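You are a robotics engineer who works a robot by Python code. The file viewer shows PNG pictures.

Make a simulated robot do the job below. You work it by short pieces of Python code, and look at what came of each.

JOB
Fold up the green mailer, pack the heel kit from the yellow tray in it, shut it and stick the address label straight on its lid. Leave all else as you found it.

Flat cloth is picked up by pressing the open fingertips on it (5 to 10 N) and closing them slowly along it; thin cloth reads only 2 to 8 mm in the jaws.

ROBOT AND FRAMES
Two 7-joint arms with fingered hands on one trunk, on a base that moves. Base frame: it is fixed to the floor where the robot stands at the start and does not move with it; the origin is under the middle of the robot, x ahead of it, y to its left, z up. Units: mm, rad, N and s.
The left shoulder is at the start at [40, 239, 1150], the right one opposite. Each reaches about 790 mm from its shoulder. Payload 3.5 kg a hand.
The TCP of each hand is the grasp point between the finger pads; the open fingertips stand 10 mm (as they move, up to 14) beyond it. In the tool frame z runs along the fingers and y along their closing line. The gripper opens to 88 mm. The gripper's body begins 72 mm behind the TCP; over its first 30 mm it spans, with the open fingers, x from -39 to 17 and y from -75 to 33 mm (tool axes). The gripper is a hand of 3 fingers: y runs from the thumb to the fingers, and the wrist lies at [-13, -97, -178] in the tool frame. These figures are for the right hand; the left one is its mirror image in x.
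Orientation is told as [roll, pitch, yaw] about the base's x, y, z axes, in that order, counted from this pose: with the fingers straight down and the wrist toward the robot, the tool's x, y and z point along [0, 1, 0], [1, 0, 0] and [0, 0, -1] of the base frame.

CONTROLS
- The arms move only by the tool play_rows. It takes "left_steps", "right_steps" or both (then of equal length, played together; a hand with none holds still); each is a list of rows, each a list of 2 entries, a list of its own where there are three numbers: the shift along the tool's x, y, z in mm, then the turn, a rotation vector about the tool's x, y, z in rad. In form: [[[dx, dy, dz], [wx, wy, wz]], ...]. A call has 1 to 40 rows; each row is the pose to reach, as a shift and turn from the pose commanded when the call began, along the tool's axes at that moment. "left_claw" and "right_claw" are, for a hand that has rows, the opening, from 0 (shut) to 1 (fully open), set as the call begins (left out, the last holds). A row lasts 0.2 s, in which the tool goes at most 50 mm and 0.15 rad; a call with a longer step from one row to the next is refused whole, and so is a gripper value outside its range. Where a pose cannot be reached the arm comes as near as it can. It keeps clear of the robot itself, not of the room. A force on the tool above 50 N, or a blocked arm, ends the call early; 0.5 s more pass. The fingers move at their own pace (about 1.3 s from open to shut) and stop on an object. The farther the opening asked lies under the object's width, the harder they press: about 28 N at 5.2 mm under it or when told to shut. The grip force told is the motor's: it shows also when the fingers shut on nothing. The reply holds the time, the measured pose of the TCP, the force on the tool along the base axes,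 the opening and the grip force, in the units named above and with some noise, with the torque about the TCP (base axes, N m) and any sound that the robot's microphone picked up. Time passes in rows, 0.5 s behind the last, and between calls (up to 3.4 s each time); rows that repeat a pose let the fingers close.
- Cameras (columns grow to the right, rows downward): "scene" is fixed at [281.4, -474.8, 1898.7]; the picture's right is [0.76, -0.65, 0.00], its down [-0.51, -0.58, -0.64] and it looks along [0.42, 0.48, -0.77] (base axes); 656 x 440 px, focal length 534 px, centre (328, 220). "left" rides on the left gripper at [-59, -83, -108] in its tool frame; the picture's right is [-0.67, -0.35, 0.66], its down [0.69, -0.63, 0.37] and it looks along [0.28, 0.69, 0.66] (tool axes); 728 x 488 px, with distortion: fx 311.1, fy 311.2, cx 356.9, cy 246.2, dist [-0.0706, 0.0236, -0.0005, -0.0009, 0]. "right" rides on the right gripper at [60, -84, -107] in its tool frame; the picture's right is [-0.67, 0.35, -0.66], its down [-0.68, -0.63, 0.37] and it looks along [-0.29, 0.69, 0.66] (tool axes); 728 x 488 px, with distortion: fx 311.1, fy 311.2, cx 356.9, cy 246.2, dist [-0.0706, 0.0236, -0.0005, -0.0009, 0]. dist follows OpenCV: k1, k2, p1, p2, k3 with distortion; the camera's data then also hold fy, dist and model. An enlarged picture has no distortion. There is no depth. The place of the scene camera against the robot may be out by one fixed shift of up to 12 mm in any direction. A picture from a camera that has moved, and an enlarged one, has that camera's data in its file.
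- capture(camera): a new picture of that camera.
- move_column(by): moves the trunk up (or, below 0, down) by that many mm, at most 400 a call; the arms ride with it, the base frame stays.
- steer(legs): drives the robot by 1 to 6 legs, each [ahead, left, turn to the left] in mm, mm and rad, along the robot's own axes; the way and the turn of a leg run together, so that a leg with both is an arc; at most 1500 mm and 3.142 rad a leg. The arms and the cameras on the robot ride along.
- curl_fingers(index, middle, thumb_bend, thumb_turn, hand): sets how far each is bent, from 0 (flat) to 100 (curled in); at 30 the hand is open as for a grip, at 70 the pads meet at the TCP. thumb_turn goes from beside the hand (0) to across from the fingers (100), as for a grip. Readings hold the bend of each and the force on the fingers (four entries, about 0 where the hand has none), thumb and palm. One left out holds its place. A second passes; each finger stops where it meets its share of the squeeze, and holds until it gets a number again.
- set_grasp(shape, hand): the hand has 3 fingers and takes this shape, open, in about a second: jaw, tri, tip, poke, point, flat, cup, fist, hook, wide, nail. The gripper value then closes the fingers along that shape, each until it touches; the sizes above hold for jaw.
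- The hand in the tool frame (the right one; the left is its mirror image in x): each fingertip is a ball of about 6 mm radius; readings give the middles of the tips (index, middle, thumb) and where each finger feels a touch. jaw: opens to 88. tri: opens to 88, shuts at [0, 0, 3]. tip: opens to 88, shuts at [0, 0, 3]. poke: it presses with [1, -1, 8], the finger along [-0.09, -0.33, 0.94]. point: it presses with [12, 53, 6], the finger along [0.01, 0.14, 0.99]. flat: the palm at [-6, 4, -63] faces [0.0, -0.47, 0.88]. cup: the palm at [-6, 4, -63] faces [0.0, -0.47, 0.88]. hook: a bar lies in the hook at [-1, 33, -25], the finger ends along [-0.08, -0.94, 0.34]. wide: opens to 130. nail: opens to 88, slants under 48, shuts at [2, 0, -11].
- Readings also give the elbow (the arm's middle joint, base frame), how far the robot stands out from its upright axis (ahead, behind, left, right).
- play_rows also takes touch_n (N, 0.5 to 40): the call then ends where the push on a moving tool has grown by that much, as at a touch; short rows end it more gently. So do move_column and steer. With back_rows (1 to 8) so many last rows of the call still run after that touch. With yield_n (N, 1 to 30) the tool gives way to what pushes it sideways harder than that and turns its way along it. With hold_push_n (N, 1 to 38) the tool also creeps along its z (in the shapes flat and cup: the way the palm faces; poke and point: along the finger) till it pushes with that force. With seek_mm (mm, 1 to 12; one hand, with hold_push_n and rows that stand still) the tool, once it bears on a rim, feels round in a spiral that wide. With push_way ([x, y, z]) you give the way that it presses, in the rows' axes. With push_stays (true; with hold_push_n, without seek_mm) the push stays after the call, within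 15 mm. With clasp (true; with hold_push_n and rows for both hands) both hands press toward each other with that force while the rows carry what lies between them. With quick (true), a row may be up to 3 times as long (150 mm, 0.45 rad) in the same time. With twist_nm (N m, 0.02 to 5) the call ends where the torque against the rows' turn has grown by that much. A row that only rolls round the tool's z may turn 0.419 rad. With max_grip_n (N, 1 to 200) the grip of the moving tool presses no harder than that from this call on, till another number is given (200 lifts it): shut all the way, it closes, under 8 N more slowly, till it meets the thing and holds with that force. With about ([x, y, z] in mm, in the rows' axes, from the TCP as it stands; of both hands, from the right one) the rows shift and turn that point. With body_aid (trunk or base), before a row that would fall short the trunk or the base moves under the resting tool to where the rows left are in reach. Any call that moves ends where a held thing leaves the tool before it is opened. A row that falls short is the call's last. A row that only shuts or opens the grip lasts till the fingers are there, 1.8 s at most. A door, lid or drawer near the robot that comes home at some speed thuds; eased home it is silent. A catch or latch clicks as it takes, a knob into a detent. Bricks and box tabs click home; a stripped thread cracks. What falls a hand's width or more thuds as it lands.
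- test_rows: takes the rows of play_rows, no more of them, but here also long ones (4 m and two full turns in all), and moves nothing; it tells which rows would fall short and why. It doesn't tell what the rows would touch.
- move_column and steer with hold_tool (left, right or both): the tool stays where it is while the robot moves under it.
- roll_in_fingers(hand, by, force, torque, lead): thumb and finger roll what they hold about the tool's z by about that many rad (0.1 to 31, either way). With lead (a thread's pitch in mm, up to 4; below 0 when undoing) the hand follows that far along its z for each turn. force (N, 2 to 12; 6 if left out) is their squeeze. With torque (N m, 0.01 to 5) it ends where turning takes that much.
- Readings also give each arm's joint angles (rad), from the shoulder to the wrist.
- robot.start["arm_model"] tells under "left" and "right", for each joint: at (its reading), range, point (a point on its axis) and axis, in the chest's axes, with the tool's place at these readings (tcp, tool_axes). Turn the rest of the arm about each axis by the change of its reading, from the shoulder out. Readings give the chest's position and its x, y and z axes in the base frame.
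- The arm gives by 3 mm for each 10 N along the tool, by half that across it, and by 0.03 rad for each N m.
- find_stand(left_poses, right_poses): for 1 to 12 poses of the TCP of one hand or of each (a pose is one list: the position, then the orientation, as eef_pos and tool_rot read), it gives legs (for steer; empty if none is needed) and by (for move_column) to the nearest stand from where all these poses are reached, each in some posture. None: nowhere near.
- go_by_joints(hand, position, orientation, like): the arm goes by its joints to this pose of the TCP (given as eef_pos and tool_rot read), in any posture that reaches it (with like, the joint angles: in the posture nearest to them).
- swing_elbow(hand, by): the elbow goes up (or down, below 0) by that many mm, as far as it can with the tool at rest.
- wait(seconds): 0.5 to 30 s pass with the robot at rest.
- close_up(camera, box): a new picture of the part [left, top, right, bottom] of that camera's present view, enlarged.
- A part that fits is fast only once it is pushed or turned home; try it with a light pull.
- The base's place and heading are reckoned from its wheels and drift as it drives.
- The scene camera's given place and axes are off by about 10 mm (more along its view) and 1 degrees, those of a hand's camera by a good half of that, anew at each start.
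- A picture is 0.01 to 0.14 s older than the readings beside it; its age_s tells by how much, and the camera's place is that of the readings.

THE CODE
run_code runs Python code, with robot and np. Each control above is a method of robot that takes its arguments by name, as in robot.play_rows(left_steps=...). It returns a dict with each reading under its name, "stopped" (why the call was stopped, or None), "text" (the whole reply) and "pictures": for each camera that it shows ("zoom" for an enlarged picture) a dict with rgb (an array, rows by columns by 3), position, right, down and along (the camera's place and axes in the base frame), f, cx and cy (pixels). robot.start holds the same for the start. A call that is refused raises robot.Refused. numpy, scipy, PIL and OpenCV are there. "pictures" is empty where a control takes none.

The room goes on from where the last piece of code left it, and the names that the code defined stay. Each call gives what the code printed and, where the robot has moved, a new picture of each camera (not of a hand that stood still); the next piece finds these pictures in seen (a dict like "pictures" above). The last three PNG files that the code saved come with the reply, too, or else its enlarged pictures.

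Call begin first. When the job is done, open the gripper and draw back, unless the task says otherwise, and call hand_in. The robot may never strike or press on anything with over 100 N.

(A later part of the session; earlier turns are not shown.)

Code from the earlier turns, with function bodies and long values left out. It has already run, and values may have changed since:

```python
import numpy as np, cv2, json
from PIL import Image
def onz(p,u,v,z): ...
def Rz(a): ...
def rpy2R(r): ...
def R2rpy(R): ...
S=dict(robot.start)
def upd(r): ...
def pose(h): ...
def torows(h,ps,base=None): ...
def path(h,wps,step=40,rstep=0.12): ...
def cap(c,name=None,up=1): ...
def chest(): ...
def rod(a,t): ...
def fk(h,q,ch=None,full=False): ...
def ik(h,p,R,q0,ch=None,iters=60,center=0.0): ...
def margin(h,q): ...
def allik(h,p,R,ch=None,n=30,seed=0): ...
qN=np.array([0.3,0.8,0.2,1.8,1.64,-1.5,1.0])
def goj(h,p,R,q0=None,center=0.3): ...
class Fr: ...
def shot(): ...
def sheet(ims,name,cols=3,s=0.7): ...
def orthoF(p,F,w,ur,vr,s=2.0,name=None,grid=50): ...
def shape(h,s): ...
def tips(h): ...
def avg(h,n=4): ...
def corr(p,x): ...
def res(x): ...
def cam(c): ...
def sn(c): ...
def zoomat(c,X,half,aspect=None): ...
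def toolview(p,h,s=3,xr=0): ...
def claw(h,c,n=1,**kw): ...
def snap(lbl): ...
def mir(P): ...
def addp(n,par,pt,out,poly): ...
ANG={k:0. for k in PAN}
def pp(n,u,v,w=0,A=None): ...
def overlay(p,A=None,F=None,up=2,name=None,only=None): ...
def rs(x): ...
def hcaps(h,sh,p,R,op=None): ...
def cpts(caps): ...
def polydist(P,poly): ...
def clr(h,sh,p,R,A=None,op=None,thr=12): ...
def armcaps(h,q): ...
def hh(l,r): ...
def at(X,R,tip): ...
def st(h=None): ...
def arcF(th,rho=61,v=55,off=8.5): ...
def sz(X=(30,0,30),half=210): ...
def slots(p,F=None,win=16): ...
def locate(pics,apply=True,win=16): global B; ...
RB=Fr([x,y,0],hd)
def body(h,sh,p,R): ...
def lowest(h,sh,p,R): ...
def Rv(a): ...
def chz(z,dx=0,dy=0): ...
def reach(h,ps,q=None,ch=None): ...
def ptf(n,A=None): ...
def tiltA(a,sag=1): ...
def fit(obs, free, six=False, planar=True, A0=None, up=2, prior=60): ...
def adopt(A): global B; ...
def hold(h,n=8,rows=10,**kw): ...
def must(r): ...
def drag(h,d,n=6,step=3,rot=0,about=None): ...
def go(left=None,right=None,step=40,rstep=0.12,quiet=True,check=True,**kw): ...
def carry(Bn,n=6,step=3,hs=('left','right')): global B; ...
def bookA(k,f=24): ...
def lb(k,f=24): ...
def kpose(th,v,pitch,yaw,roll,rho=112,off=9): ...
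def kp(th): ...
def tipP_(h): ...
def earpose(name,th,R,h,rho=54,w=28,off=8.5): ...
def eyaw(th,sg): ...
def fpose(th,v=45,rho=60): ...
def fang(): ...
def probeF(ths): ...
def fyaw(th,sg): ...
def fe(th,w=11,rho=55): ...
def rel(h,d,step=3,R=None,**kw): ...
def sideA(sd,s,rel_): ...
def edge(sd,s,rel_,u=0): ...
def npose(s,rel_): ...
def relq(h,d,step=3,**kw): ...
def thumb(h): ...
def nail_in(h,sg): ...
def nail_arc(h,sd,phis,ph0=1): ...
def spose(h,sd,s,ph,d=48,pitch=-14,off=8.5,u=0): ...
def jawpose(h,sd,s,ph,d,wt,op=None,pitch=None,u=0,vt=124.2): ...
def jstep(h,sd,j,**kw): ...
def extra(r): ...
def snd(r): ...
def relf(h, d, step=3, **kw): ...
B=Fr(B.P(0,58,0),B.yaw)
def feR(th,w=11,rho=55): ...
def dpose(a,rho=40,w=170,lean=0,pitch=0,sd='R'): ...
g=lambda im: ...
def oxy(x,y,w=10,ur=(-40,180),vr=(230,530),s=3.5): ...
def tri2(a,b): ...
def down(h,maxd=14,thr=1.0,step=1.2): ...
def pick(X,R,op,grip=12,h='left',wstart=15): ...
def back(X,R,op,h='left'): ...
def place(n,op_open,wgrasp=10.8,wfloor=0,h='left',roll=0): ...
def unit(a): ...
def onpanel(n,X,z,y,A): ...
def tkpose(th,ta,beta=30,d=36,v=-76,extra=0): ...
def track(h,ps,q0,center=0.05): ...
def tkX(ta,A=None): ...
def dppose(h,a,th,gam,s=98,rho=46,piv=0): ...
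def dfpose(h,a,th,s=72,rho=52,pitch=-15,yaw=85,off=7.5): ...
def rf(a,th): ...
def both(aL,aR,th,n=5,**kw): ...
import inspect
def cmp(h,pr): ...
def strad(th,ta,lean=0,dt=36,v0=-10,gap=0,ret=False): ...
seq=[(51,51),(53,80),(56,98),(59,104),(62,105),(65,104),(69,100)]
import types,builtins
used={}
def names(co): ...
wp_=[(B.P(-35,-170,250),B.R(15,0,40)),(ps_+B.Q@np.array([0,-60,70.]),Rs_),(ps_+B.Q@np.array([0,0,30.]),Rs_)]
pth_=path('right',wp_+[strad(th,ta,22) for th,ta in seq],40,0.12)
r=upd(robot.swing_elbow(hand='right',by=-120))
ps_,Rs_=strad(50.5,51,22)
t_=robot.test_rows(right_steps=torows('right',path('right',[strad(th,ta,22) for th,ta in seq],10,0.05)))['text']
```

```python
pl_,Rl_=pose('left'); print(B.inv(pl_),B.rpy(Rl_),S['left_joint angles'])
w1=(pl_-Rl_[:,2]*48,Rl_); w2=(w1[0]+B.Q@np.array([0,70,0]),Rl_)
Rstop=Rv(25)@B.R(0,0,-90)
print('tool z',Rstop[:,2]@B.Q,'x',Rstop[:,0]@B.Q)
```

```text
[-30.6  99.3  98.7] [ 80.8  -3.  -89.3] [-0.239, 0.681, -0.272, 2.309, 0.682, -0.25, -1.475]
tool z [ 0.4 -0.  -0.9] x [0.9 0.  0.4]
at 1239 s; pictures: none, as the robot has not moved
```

```python
def stoppose(u=81.5,w=58,v0=-5,lean=25,roll=0):
    R=Rv(-lean)@B.R(0,-roll,-90); t=np.array([0,-50,1.]); f=np.array([-5,49,2.])
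    return at((u,v0,w),R,(t+f)/2),R
for lean,roll in ((25,0),(20,0),(20,15)):
    p,R=stoppose(lean=lean,roll=roll)
    q,ep,er=ik('left',p,R,qN,center=0.3); print(lean,roll,B.inv(p+np.array([[-5,49,2],[9,50,3],[0,-50,1]])@R.T),np.round(q,2),round(ep,1),clr('left','jaw',p,R,op=1,thr=15))
    for th,ta in seq[::3]:
        pr,Rr=strad(th,ta,22); qr,_,_=ik('right',pr,Rr,S['right_joint angles'])
        print('   ',hh(hcaps('left','jaw',p,R)+armcaps('left',q),hcaps('right','jaw',pr,Rr,0.52)+armcaps('right',qr)))
w3=(B.P(-40,200,150),B.R(40,0,-90)); w4=(B.P(90,190,150),Rv(-20)@B.R(0,0,-90)); p,R=stoppose(lean=20); w5=(p+B.Q@np.array([35,0,70.]),R); w6=(p+B.Q@np.array([12,0,0.]),R)
WL=[w1,w2,w3,w4,w5,w6]
pth_=path('left',WL,40,0.12); print(len(pth_)); print(robot.test_rows(left_steps=torows('left',pth_))['text'])
q=np.array(S['left_joint angles']); rc=hcaps('right','jaw',*pose('right'),0.52)+armcaps('right',S['right_joint angles'])
for p,R in pth_:
    q,ep,er=ik('left',p,R,q,center=0.1); print(B.inv(p).round(),np.round(q,1),round(ep),clr('left','jaw',p,R,op=0.3,thr=10),body('left','jaw',p,R),hh(hcaps('left','jaw',p,R)+armcaps('left',q),rc), round(RB.inv(fk('left',q,full=True)[2][3])[1]))
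```

```text
25 0 [[ 79.  -54.5  58.6]
 [ 91.3 -55.5  51.8]
 [ 84.   44.5  57.4]] [ 1.1  0.4 -0.4  0.8  2.1 -2.1 -0.3] 0.0 {'K': ('i2', -3.4), 'lid': ('i1', 1.9)}
    ('cam', 'i1', 103.7)
    ('palm', 'm1', 100.0)
    ('i1', 'm2', 108.8)
20 0 [[ 79.  -54.5  58.4]
 [ 91.8 -55.5  52.7]
 [ 84.   44.5  57.6]] [ 1.1  0.4 -0.5  0.9  2.1 -2.  -0.3] 0.0 {'K': ('i2', -3.5), 'lid': ('i1', 0.9)}
    ('cam', 'i1', 96.2)
    ('palm', 'm1', 94.3)
    ('palm', 'm1', 105.7)
20 15 [[ 83.4 -52.9  70.4]
 [ 96.3 -54.2  65. ]
 [ 79.6  42.9  45.6]] [ 0.9  0.4 -0.2  1.   2.1 -2.  -0.4] 0.0 {'K': ('t2', -2.8), 'lid': ('i2', 1.9)}
    ('palm', 'm1', 101.6)
    ('palm', 'm1', 95.2)
    ('i1', 'm2', 106.2)
26
every row is in reach
left fingertips at the last pose, as now bent (base frame): [[562.0, 419.0, 862.0], [574.0, 424.0, 857.0], [563.0, 430.0, 862.0]]
[-54.  99. 103.] [-0.3  0.7 -0.3  2.4  0.6 -0.2 -1.4] 0 {'dL': ('i2', 6.9)} ('wrist', 95) ('m1', 't2', 62.5) 426
[-78.  99. 106.] [-0.4  0.7 -0.3  2.4  0.5 -0.2 -1.4] 0 {} ('wrist', 80) ('m1', 't2', 59.9) 427
[-78. 134. 106.] [-0.4  0.9 -0.2  2.4  0.5 -0.  -1.3] 0 {} ('wrist', 109) ('m1', 't2', 89.5) 459
[-78. 169. 106.] [-0.5  1.  -0.1  2.3  0.5  0.1 -1.3] 0 {} ('wrist', 139) ('m1', 't2', 121.8) 482
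[-72. 174. 114.] [-0.5  1.1 -0.1  2.4  0.6 -0.  -1.1] 0 {} ('wrist', 150) ('m1', 't2', 124.1) 498
[-65. 179. 121.] [-0.5  1.2 -0.   2.4  0.7 -0.2 -1. ] 0 {} ('wrist', 161) ('m1', 't2', 127.4) 515
[-59. 185. 128.] [-0.4  1.3  0.   2.4  0.8 -0.2 -0.9] 0 {} ('wrist', 174) ('m1', 't2', 131.6) 530
[-53. 190. 135.] [-0.4  1.5  0.1  2.4  1.  -0.2 -0.8] 0 {} ('wrist', 188) ('m1', 'i2', 134.9) 540
[-46. 195. 143.] [-0.5  1.8  0.1  2.4  1.1 -0.1 -0.7] 0 {} ('wrist', 204) ('m1', 'i2', 137.9) 536
[-40. 200. 150.] [-0.3  2.1 -0.1  2.3  1.   0.1 -0.4] 0 {} ('palm', 219) ('m1', 'i2', 141.6) 503
[-26. 199. 150.] [-0.5  2.3  0.1  2.2  0.6  0.2  0. ] 0 {} ('palm', 236) ('m1', 'i2', 139.3) 479
[-11. 198. 150.] [-0.6  2.3  0.2  2.1  0.2  0.4  0.5] 0 {} ('palm', 254) ('m1', 'i2', 138.5) 465
[  3. 197. 150.] [-0.7  2.4  0.4  1.9 -0.1  0.5  0.8] 0 {} ('palm', 273) ('m1', 'i2', 139.4) 459
[ 18. 196. 150.] [-0.9  2.4  0.5  1.8 -0.2  0.7  1. ] 0 {} ('cam', 292) ('i1', 'i2', 140.6) 449
[ 32. 194. 150.] [-1.   2.5  0.6  1.6 -0.3  0.9  1. ] 0 {} ('cam', 311) ('i1', 'i2', 143.2) 434
[ 47. 193. 150.] [-1.1  2.5  0.8  1.4 -0.4  1.1  1.1] 4 {} ('i1', 330) ('i1', 'i2', 147.3) 430
[ 61. 192. 150.] [-1.1  2.5  0.8  1.4 -0.5  1.2  1.2] 26 {} ('i2', 345) ('i1', 'i2', 152.8) 430
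[ 76. 191. 150.] [-1.1  2.5  0.8  1.4 -0.5  1.3  1.2] 49 {} ('i2', 358) ('i1', 'i2', 159.5) 429
[ 90. 190. 150.] [-1.1  2.5  0.8  1.4 -0.6  1.4  1.2] 71 {} ('i2', 372) ('i2', 'i2', 167.2) 429
[ 96. 151. 146.] [-1.1  2.5  0.9  1.4 -0.5  1.3  1.3] 82 {} ('i2', 370) ('i1', 'i1', 141.2) 428
[102. 112. 141.] [-1.1  2.5  0.9  1.5 -0.5  1.2  1.4] 96 {} ('i2', 371) ('i1', 'i1', 121.7) 427
[108.  73. 137.] [-1.1  2.5  1.   1.6 -0.5  1.1  1.5] 112 {} ('cam', 369) ('i2', 'i1', 112.0) 426
[113.  34. 133.] [-1.1  2.5  1.   1.6 -0.5  1.   1.6] 130 {} ('cam', 365) ('i2', 'm1', 110.6) 426
[119.  -5. 129.] [-1.1  2.5  1.   1.7 -0.5  0.9  1.7] 151 {} ('cam', 365) ('i1', 'm0', 120.4) 425
[108.  -5.  94.] [-1.1  2.5  1.   1.7 -0.5  0.8  1.7] 159 {} ('cam', 354) ('palm', 'm0', 115.8) 426
[96. -5. 59.] [-1.1  2.5  0.9  1.8 -0.4  0.7  1.6] 169 {'K': ('i2', 8.3)} ('cam', 342) ('cam', 'i1', 103.7) 427
at 1239 s; pictures: scene
```

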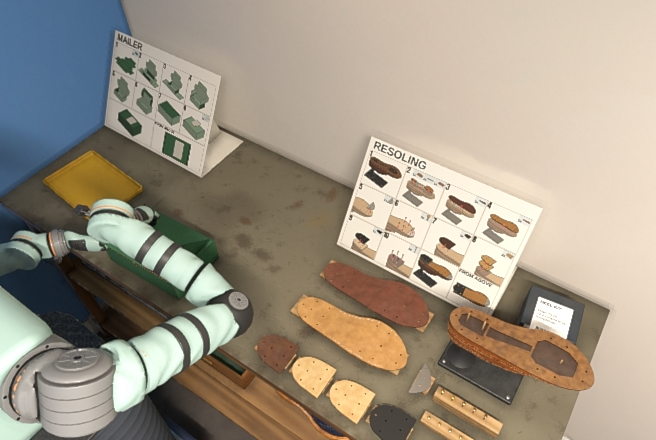

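```python
def stoppose(u=81.25,w=57,v0=-5,lean=22):
    t=np.array([0,-50,1.]); f=np.array([-5,49,2.])
    R=Rv(-lean)@B.R(0,0,-90); d=(R@(t-f))@B.Q; R=Rz(np.arctan2(d[0],d[1]))@R
    return at((u,v0,w),R,(t+f)/2),R
p,R=stoppose(); print(B.inv(p+np.array([[-5,49,2],[9,50,3],[0,-50,1]])@R.T))
w2=(w1[0]+B.Q@np.array([10,55,0]),Rl_)
w3=(B.P(-10,165,115),B.R(65,0,-90)); w3b=(B.P(40,170,150),B.R(30,0,-90))
w4=(B.P(110,150,150),R); w5=(p+B.Q@np.array([35,0,70.]),R); w6=(p+B.Q@np.array([12,0,0.]),R)
WL=[w1,w2,w3,w3b,w4,w5,w6]
pth_=path('left',WL,40,0.12); print(len(pth_)); print(robot.test_rows(left_steps=torows('left',pth_))['text'])
q=np.array(S['left_joint angles'])
for p,R in pth_:
    q,ep,er=ik('left',p,R,q,center=0.1); print(B.inv(p).round(),np.round(q,1),round(ep),clr('left','jaw',p,R,op=0.3,thr=15),body('left','jaw',p,R),hh(hcaps('left','jaw',p,R)+armcaps('left',q),rc), round(RB.inv(fk('left',q,full=True)[2][3])[1]))
```

```text
[[ 81.3 -54.6  57.5]
 [ 93.9 -54.9  51.3]
 [ 81.2  44.6  56.5]]
27
every row is in reach
left fingertips at the last pose, as now bent (base frame): [[562.0, 419.0, 861.0], [574.0, 425.0, 856.0], [563.0, 430.0, 861.0]]
[-54.  99. 103.] [-0.3  0.7 -0.3  2.4  0.6 -0.2 -1.4] 0 {'dL': ('i2', 6.9)} ('wrist', 95) ('m1', 't2', 62.5) 426
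[-78.  99. 106.] [-0.4  0.7 -0.3  2.4  0.5 -0.2 -1.4] 0 {} ('wrist', 80) ('m1', 't2', 59.9) 427
[-73. 127. 106.] [-0.4  0.8 -0.2  2.4  0.5 -0.1 -1.3] 0 {'dL': ('i2', 13.9)} ('wrist', 105) ('m1', 't2', 82.6) 453
[-68. 154. 106.] [-0.4  0.9 -0.2  2.4  0.5  0.  -1.3] 0 {} ('wrist', 131) ('m1', 't2', 107.5) 474
[-49. 158. 109.] [-0.4  1.  -0.2  2.4  0.6 -0.1 -1.1] 0 {} ('wrist', 147) ('m1', 'i2', 110.0) 489
[-29. 161. 112.] [-0.3  1.1 -0.2  2.3  0.7 -0.2 -1. ] 0 {} ('wrist', 166) ('m1', 'i2', 108.3) 505
[-10. 165. 115.] [-0.1  1.2 -0.2  2.3  0.8 -0.3 -0.9] 0 {} ('wrist', 185) ('m1', 'i2', 110.1) 519
[ -2. 166. 121.] [-0.   1.3 -0.2  2.3  0.9 -0.4 -0.8] 0 {} ('wrist', 197) ('m1', 'i2', 110.0) 529
[  7. 167. 127.] [ 0.1  1.4 -0.3  2.3  1.1 -0.4 -0.8] 0 {} ('wrist', 211) ('m1', 'i2', 110.8) 535
[ 15. 168. 132.] [ 0.3  1.5 -0.5  2.2  1.3 -0.4 -0.8] 0 {} ('wrist', 226) ('m0', 'i2', 112.5) 536
[ 23. 168. 138.] [ 0.4  1.6 -0.6  2.2  1.6 -0.5 -0.9] 0 {} ('wrist', 242) ('i0', 'i2', 115.1) 533
[ 32. 169. 144.] [ 0.5  1.5 -0.6  2.1  1.8 -0.7 -0.9] 0 {} ('wrist', 260) ('i1', 'i2', 117.8) 530
[ 40. 170. 150.] [ 0.6  1.4 -0.5  2.   1.9 -0.9 -0.9] 0 {} ('cam', 274) ('i1', 'i2', 121.4) 524
[ 49. 168. 150.] [ 0.6  1.3 -0.5  1.9  2.  -1.1 -0.8] 0 {} ('cam', 285) ('i1', 'i2', 123.1) 514
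[ 57. 165. 150.] [ 0.7  1.2 -0.5  1.8  2.1 -1.3 -0.7] 0 {} ('cam', 298) ('i1', 'i2', 125.5) 500
[ 66. 162. 150.] [ 0.8  1.1 -0.5  1.7  2.2 -1.5 -0.6] 0 {} ('cam', 312) ('i1', 'i2', 128.6) 484
[ 75. 160. 150.] [ 0.8  1.1 -0.5  1.6  2.3 -1.7 -0.5] 0 {} ('cam', 327) ('i1', 'i2', 132.5) 466
[ 84. 157. 150.] [ 0.9  1.  -0.5  1.4  2.3 -1.8 -0.4] 0 {} ('cam', 343) ('i1', 'i1', 136.7) 447
[ 92. 155. 150.] [ 1.   0.9 -0.5  1.2  2.4 -2.  -0.4] 0 {} ('cam', 361) ('i1', 'i1', 141.4) 427
[101. 152. 150.] [ 1.1  0.8 -0.5  1.1  2.5 -2.1 -0.3] 0 {} ('i2', 378) ('i1', 'i1', 146.8) 403
[110. 150. 150.] [ 1.2  0.7 -0.5  0.8  2.6 -2.3 -0.2] 0 {} ('i2', 386) ('i2', 'i1', 151.8) 372
[112. 111. 144.] [ 1.2  0.7 -0.5  0.8  2.5 -2.3 -0.2] 0 {} ('i2', 384) ('i2', 'i1', 131.6) 353
[115.  72. 139.] [ 1.2  0.6 -0.5  0.8  2.4 -2.2 -0.2] 0 {} ('cam', 375) ('i2', 'i1', 120.2) 329
[117.  33. 133.] [ 1.2  0.5 -0.4  0.8  2.3 -2.2 -0.2] 0 {} ('cam', 368) ('i2', 'm1', 116.1) 302
[119.  -5. 127.] [ 1.2  0.4 -0.4  0.7  2.2 -2.1 -0.2] 0 {} ('cam', 365) ('upper', 'cam', 94.0) 270
[108.  -5.  92.] [ 1.2  0.4 -0.4  0.8  2.1 -2.1 -0.2] 0 {} ('cam', 353) ('upper', 'cam', 101.9) 275
[96. -5. 57.] [ 1.1  0.4 -0.4  0.8  2.1 -2.  -0.3] 0 {'K': ('i2', 9.0), 'lid': ('i1', 13.8)} ('cam', 342) ('cam', 'i1', 103.1) 277
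at 1239 s; pictures: scene
```

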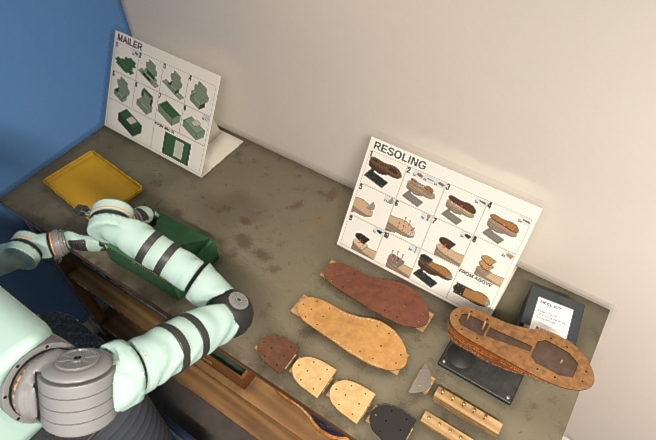

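```python
psn=cam('scene'); print([B.inv(onz(psn,*uv,802)).round() for uv in ((105,125),(202,177))])
claw('left',0.3,3,max_grip_n=200)
for w_ in (w1,w2):
    d_=(w_[0]-pose('left')[0])@B.Q
    relf('left',d_,step=8,touch_n=6); print(B.inv(pose('left')[0]),S['left_finger forces'],S['right_finger forces'])
for c in ['right','left']:
    p=cam(c); globals()['p_'+c]=p
    im=overlay(p,ANG,only=['lid','dL','dR','TL','TR','F','tuck','K']); Image.fromarray(g(im)).save(f'ov_{c}.png')
```

```text
[array([303., 532.,  -2.]), array([280., 109.,  -2.])]
[-79.1  97.9 106.2] [0.0, 0.0, 0.0, 0.1, 0.0, 0.1] [0.1, 1.0, 0.0, 0.0, 0.1, 0.1]
[-69.2 156.4 106.2] [0.0, 0.0, 0.0, 0.0, 0.1, 0.0] [0.0, 1.0, 0.1, 0.0, 0.0, 0.0]
at 1247 s; pictures: scene, left, ov_right.png, ov_left.png
```

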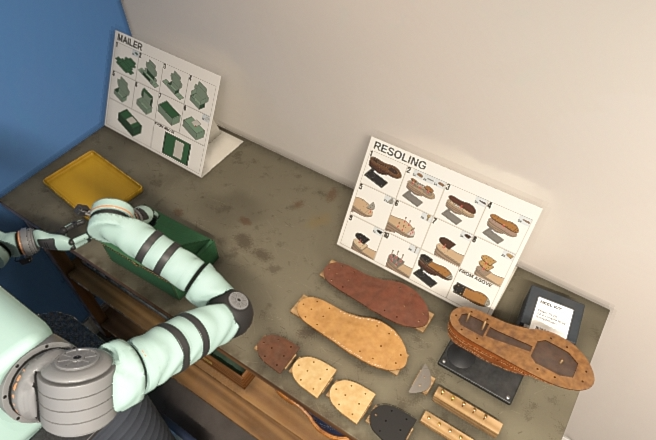

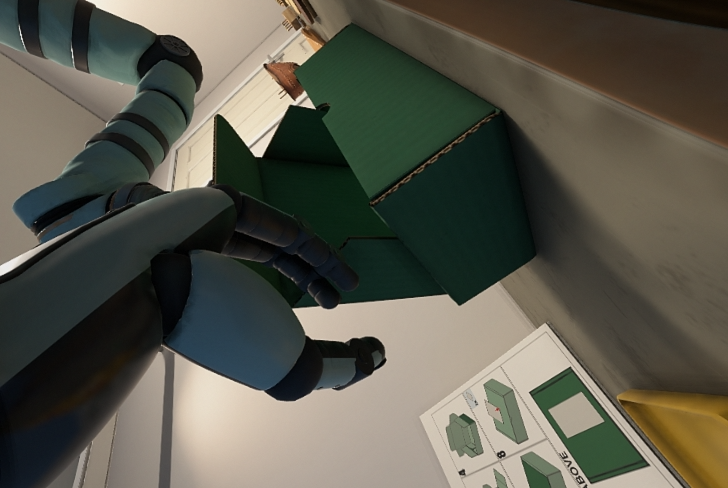

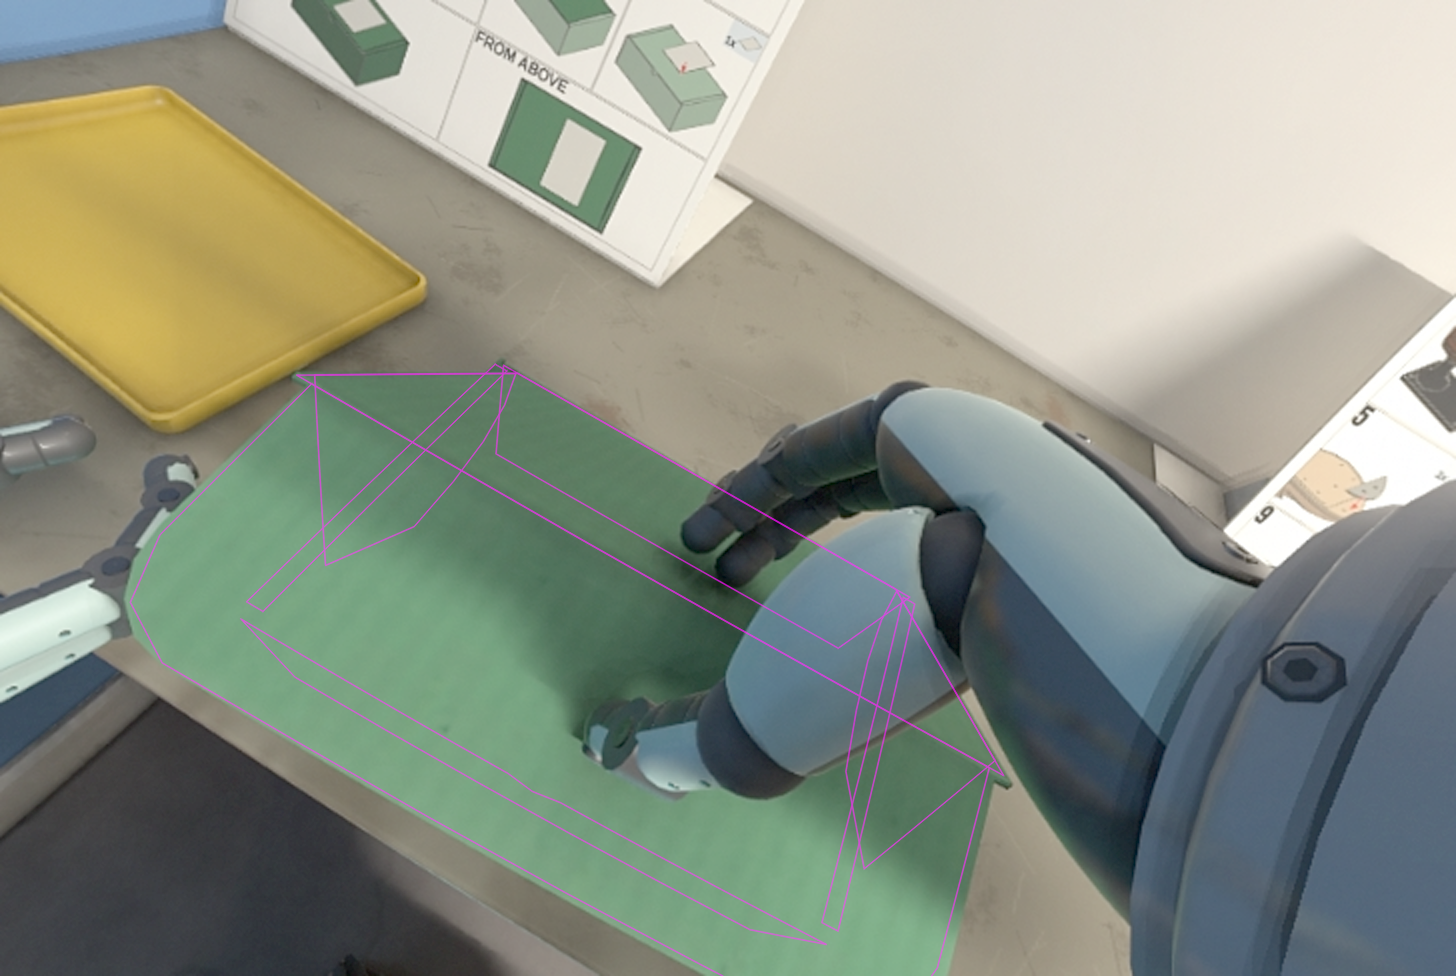

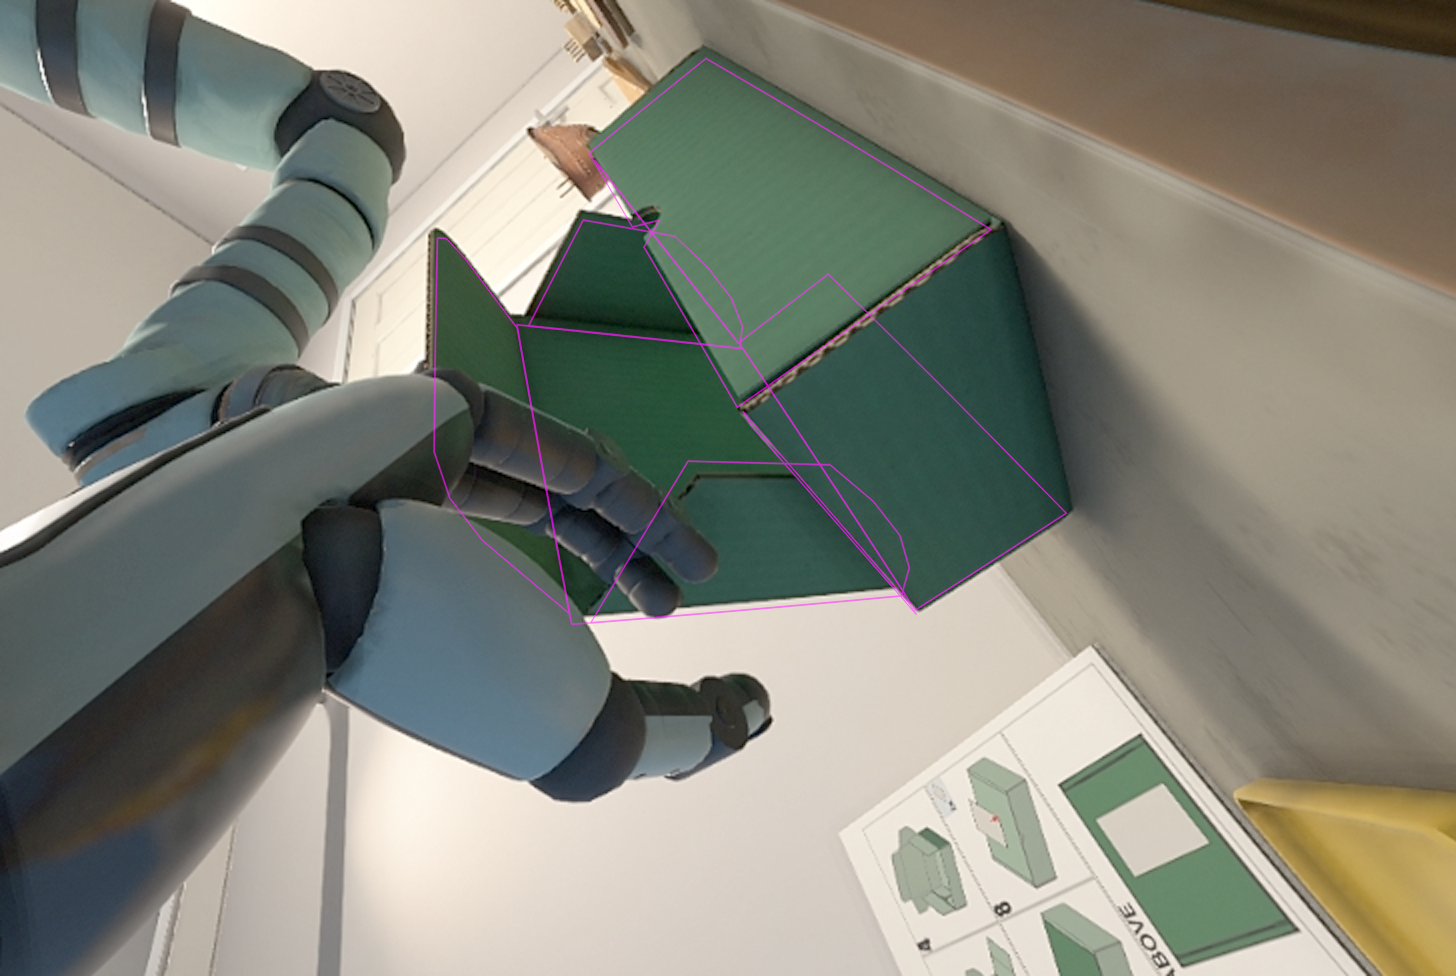

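```python
go(left=[w3,w3b],step=30); print(S['left_joint angles'],S['stands out'])
go(left=[w4],step=30,left_claw=1.0); print(S['left_joint angles'],S['stands out'])
go(left=[w5],step=30); print(S['left_joint angles'],S['stands out'],S['left_fingertips'],S['right_finger forces'])
for c in ['left']:
    p=cam(c); globals()['p_'+c]=p
    im=overlay(p,ANG,only=['lid','dL','dR','TL','TR','F','tuck','K']); Image.fromarray(g(im)).save(f'ov_{c}.png')
```

```text
[0.487, 1.36, -0.38, 2.035, 1.89, -0.988, -0.829] [495.0, 257.0, 596.0, 327.0]
[1.269, 0.874, -0.922, 0.853, 2.759, -2.061, -0.396] [673.0, 257.0, 461.0, 327.0]
[1.318, 0.555, -0.862, 0.801, 2.482, -1.861, -0.316] [690.0, 257.0, 379.0, 328.0] [[-5.6, 46.8, 3.2], [9.6, 50.1, 2.6], [0.3, -49.4, 1.1]] [0.0, 0.7, 0.0, 0.0, 0.0, 0.0]
at 1254 s; pictures: scene, left, ov_left.png
```

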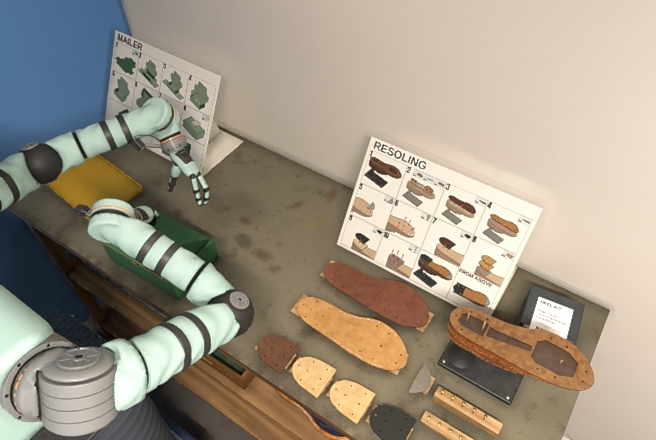

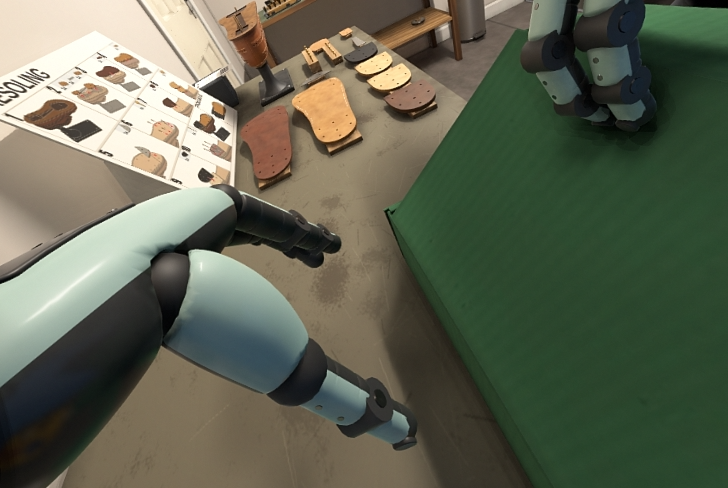

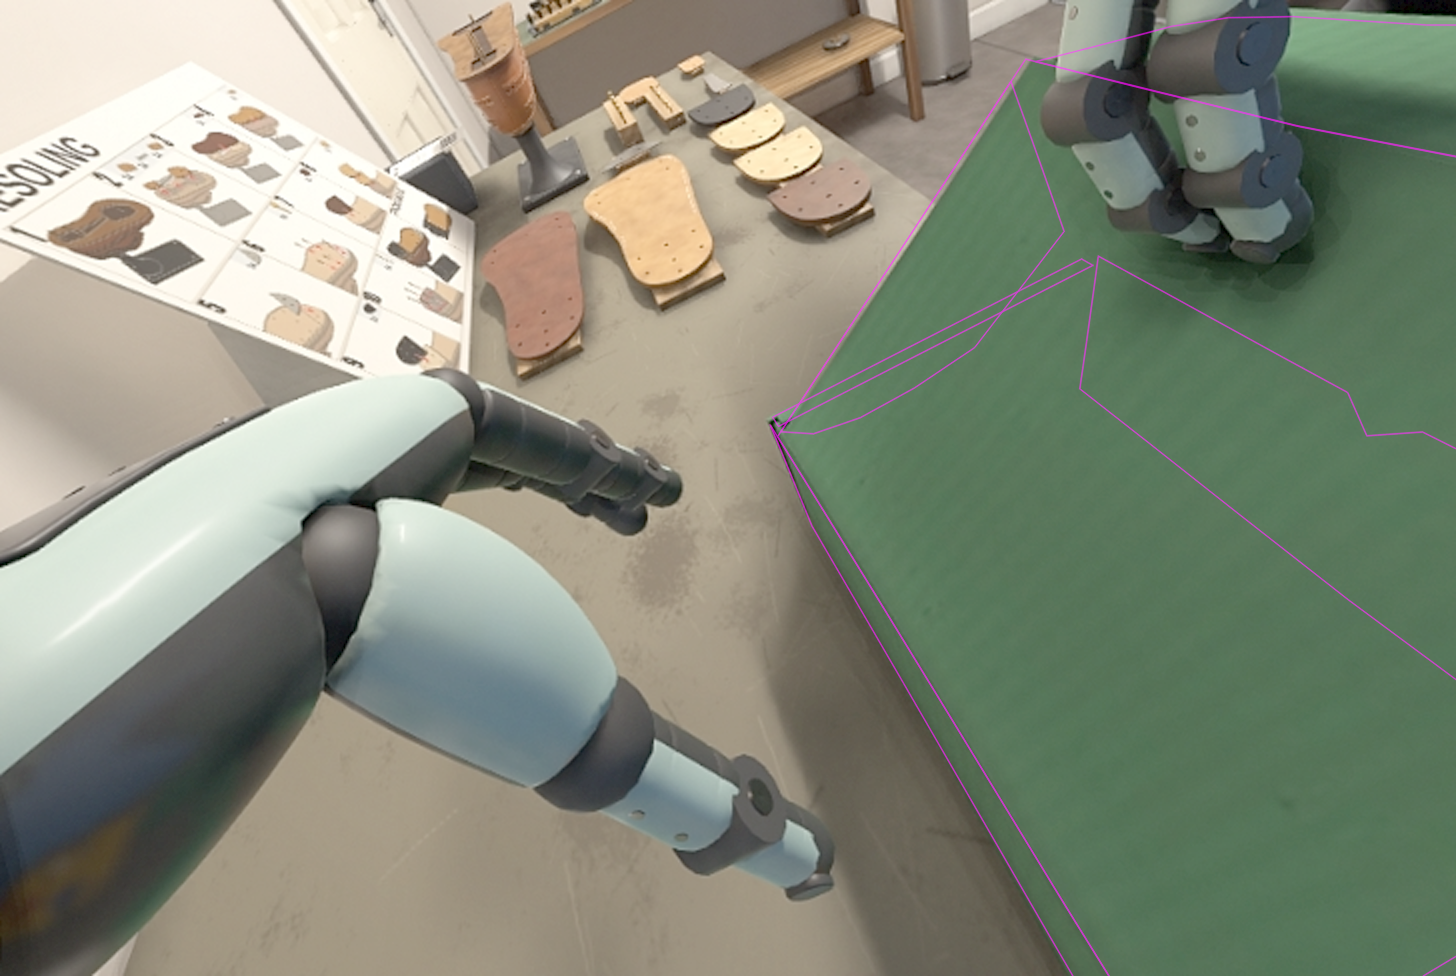

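```python
go(left=[w6],step=15,touch_n=6)
for u_ in (86,83,81.5,80.5):
    go(left=[stoppose(u=u_)],step=2); print(u_,B.inv(tips('left')).round(1).tolist(),S['left_finger forces'],S['right_finger forces'][:2])
    ff=S['left_finger forces']
    if ff[0]>0.5 and ff[4]>0.5: break
for c in ['left','right']:
    p=cam(c); globals()['p_'+c]=p
    im=overlay(p,ANG,only=['lid','dL','dR','TL','TR','F','tuck','K']); Image.fromarray(g(im)).save(f'ov_{c}.png')
```

```text
86 [[85.8, -52.2, 55.8], [100.3, -54.7, 50.6], [87.0, 44.2, 55.6]] [0.0, 0.1, 0.0, 0.0, 0.0, 0.0] [0.1, 1.6]
83 [[80.4, -52.2, 58.2], [94.9, -54.8, 53.1], [81.8, 44.2, 57.4]] [0.0, 0.0, 0.0, 0.1, 0.0, 0.0] [0.0, 1.1]
81.5 [[82.6, -52.6, 55.7], [97.1, -55.1, 50.6], [83.9, 43.8, 55.3]] [0.1, 0.0, 0.1, 0.1, 0.1, 0.0] [0.0, 1.6]
80.5 [[79.6, -51.5, 58.4], [94.1, -54.0, 53.3], [80.9, 44.9, 58.0]] [0.0, 0.0, 0.0, 0.1, 0.2, 0.0] [0.0, 0.8]
at 1261 s; pictures: scene, left, ov_left.png, ov_right.png
```

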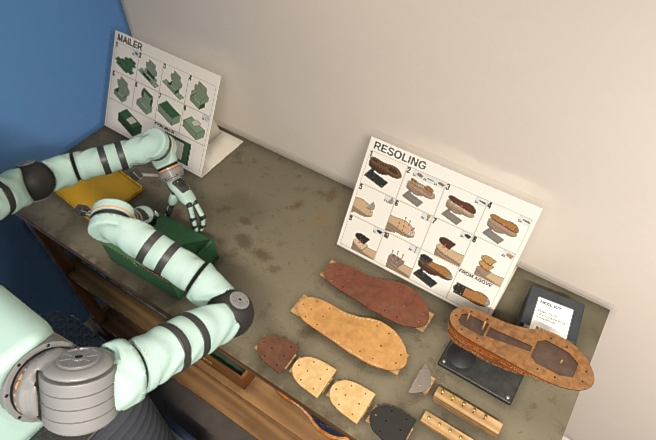

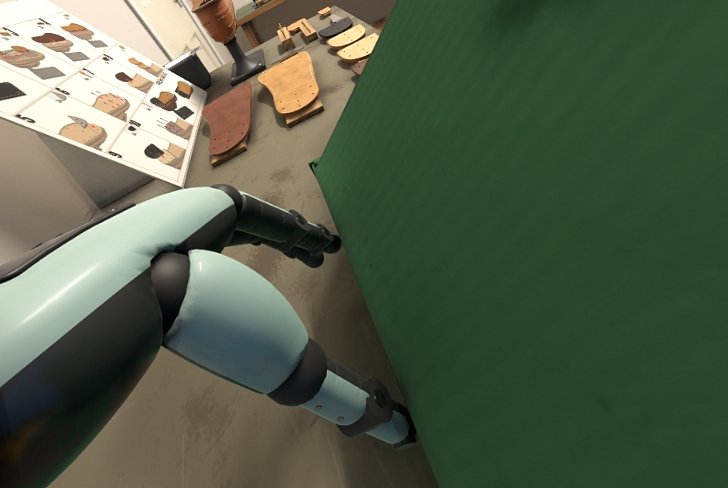

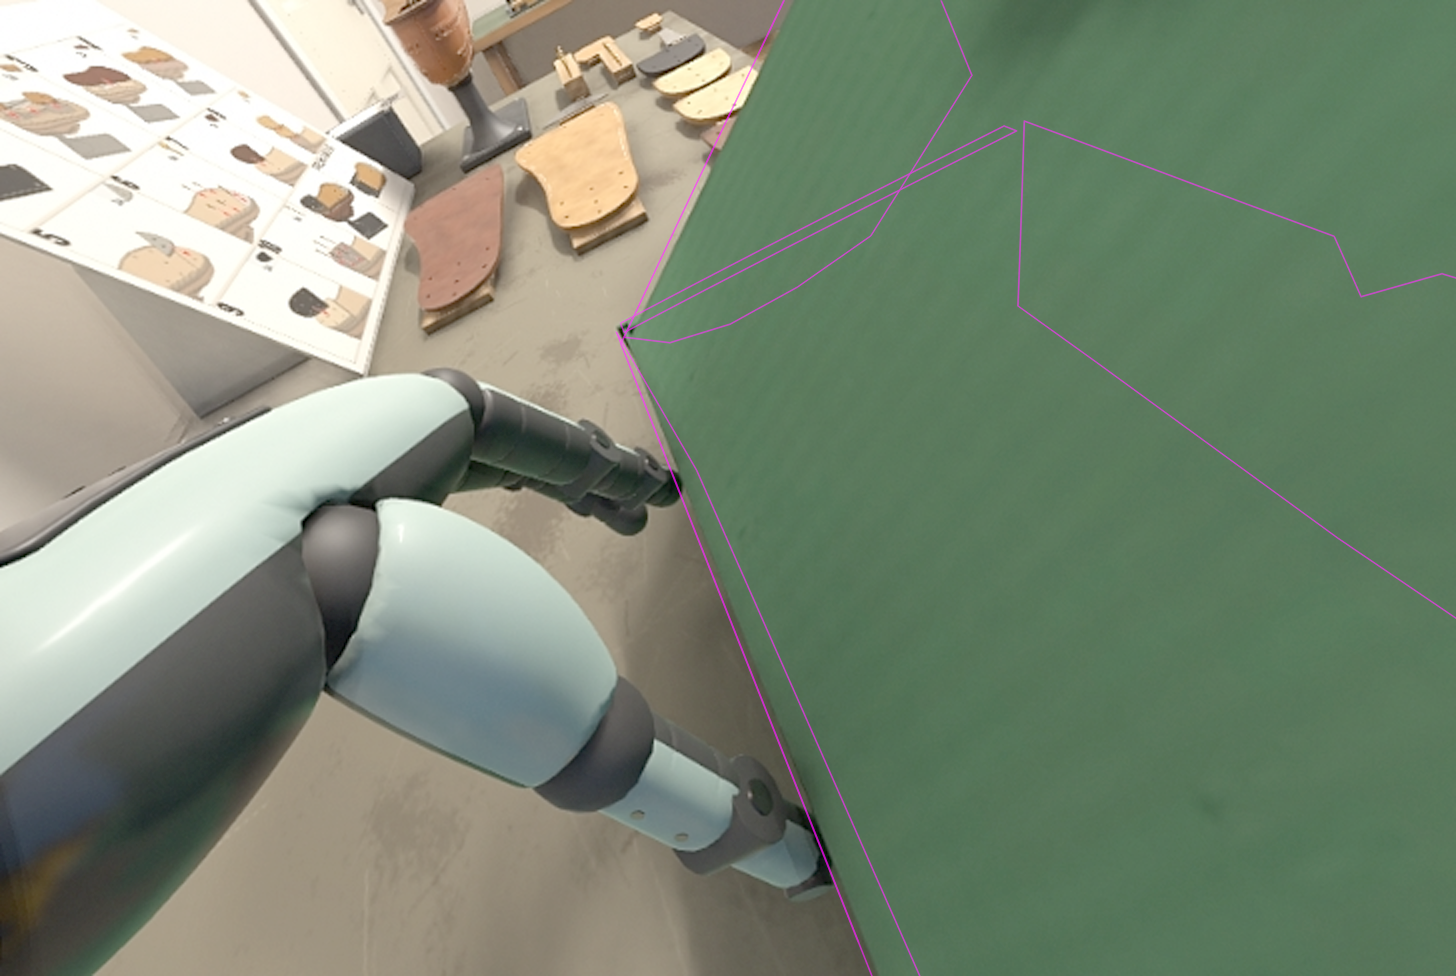

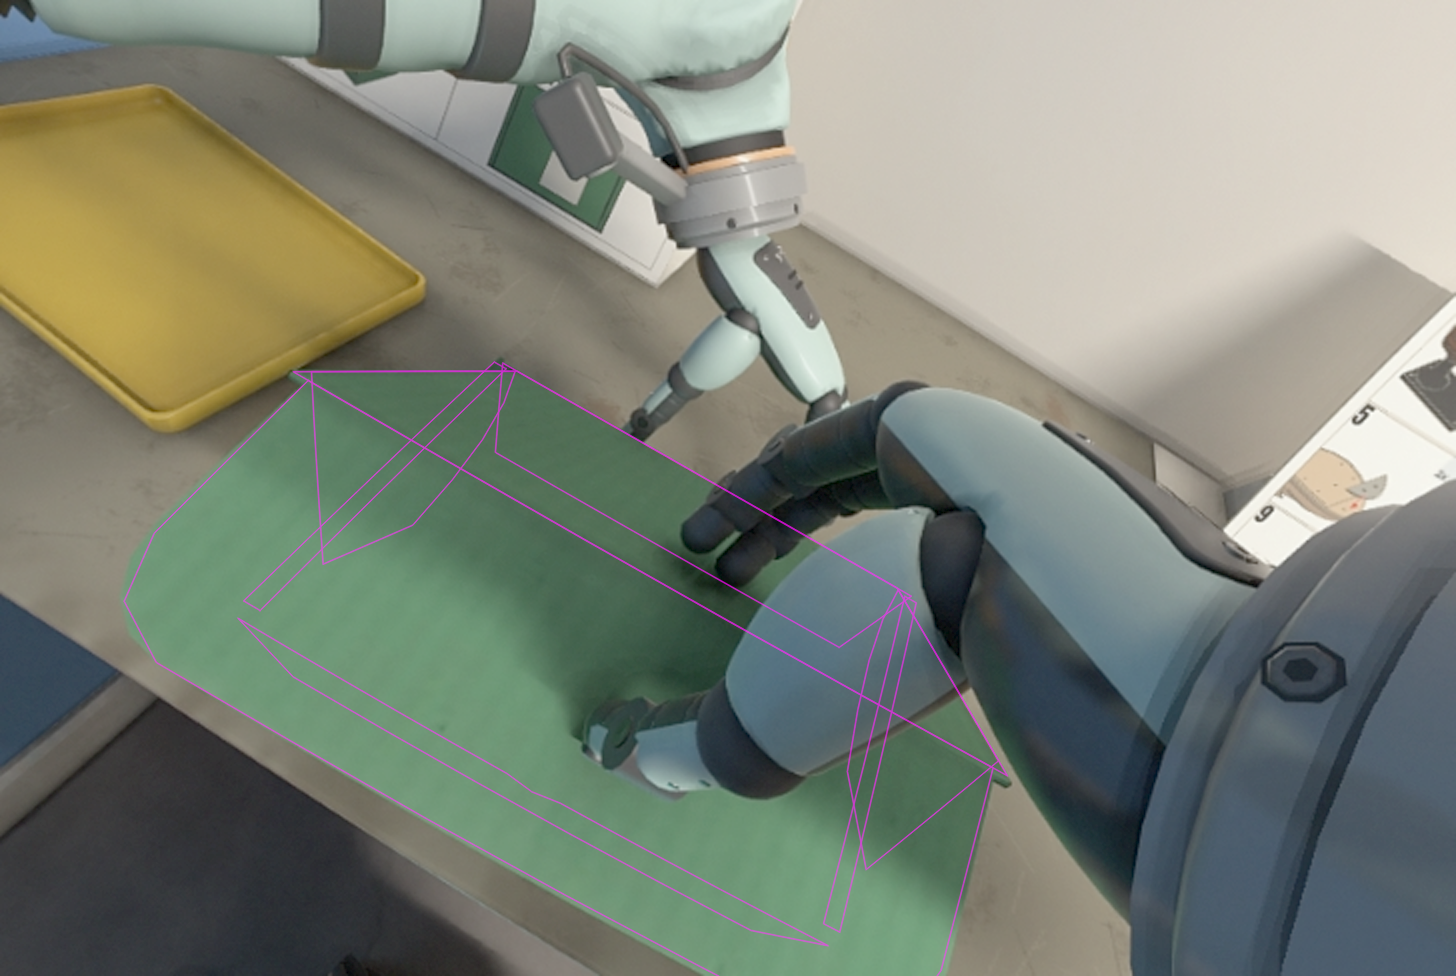

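```python
def sstep(lst,lean=22,step=5,**kw):
    r=go(right=[strad(th,ta,lean,**kw) for th,ta in lst],step=step,rstep=0.04,touch_n=14)
    print(lst[-1],snd(r),'RF',S['right_finger forces'],(np.array(S['right_force'])@B.Q).round(1),'LF',S['left_finger forces'],'\n  tips',B.inv(tips('right')).round(1).tolist(),B.inv(tips('left')).round(1).tolist(),S['right_joint angles'])
def look(A,cs=('right',)):
    for c in cs:
        p=cam(c) if c!='scene' else sz((0,0,70),160); globals()['p_'+c]=p
        im=overlay(p,A,only=['lid','TL','TR','F','tuck','K','SL','SR']); Image.fromarray(g(im)).save(f'ov_{c}.png')
sstep([(51,58),(51,68)])
sstep([(51.5,77),(52,85)])
look({**ANG,'lid':52,'tuck':85})
```

```text
(51, 68)  RF [0.1, 0.0, 0.1, 0.0, 2.2, 0.0] [-1.5  0.9  1.7] LF [0.0, 0.1, 0.0, 0.0, 0.3, 0.1] 
  tips [[-16.8, -5.1, 157.0], [-16.0, -18.1, 150.8], [-77.6, -10.0, 151.3]] [[79.4, -51.5, 58.7], [93.9, -54.0, 53.6], [80.7, 44.9, 58.3]] [1.107, 0.349, -1.04, 2.126, 1.066, -2.039, 2.342]
(52, 85)  RF [0.1, 0.0, 0.1, 0.0, 4.6, 0.1] [-3.6  0.4  2.6] LF [0.5, 0.0, 0.1, 0.0, 1.6, 0.0] 
  tips [[-13.8, -4.5, 150.8], [-12.2, -17.6, 144.8], [-72.4, -10.7, 137.5]] [[80.4, -54.6, 59.6], [94.1, -54.0, 53.6], [81.7, 45.7, 58.2]] [1.079, 0.358, -1.122, 2.149, 0.864, -1.991, 2.325]
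at 1264 s; pictures: scene, right, left, ov_right.png
```

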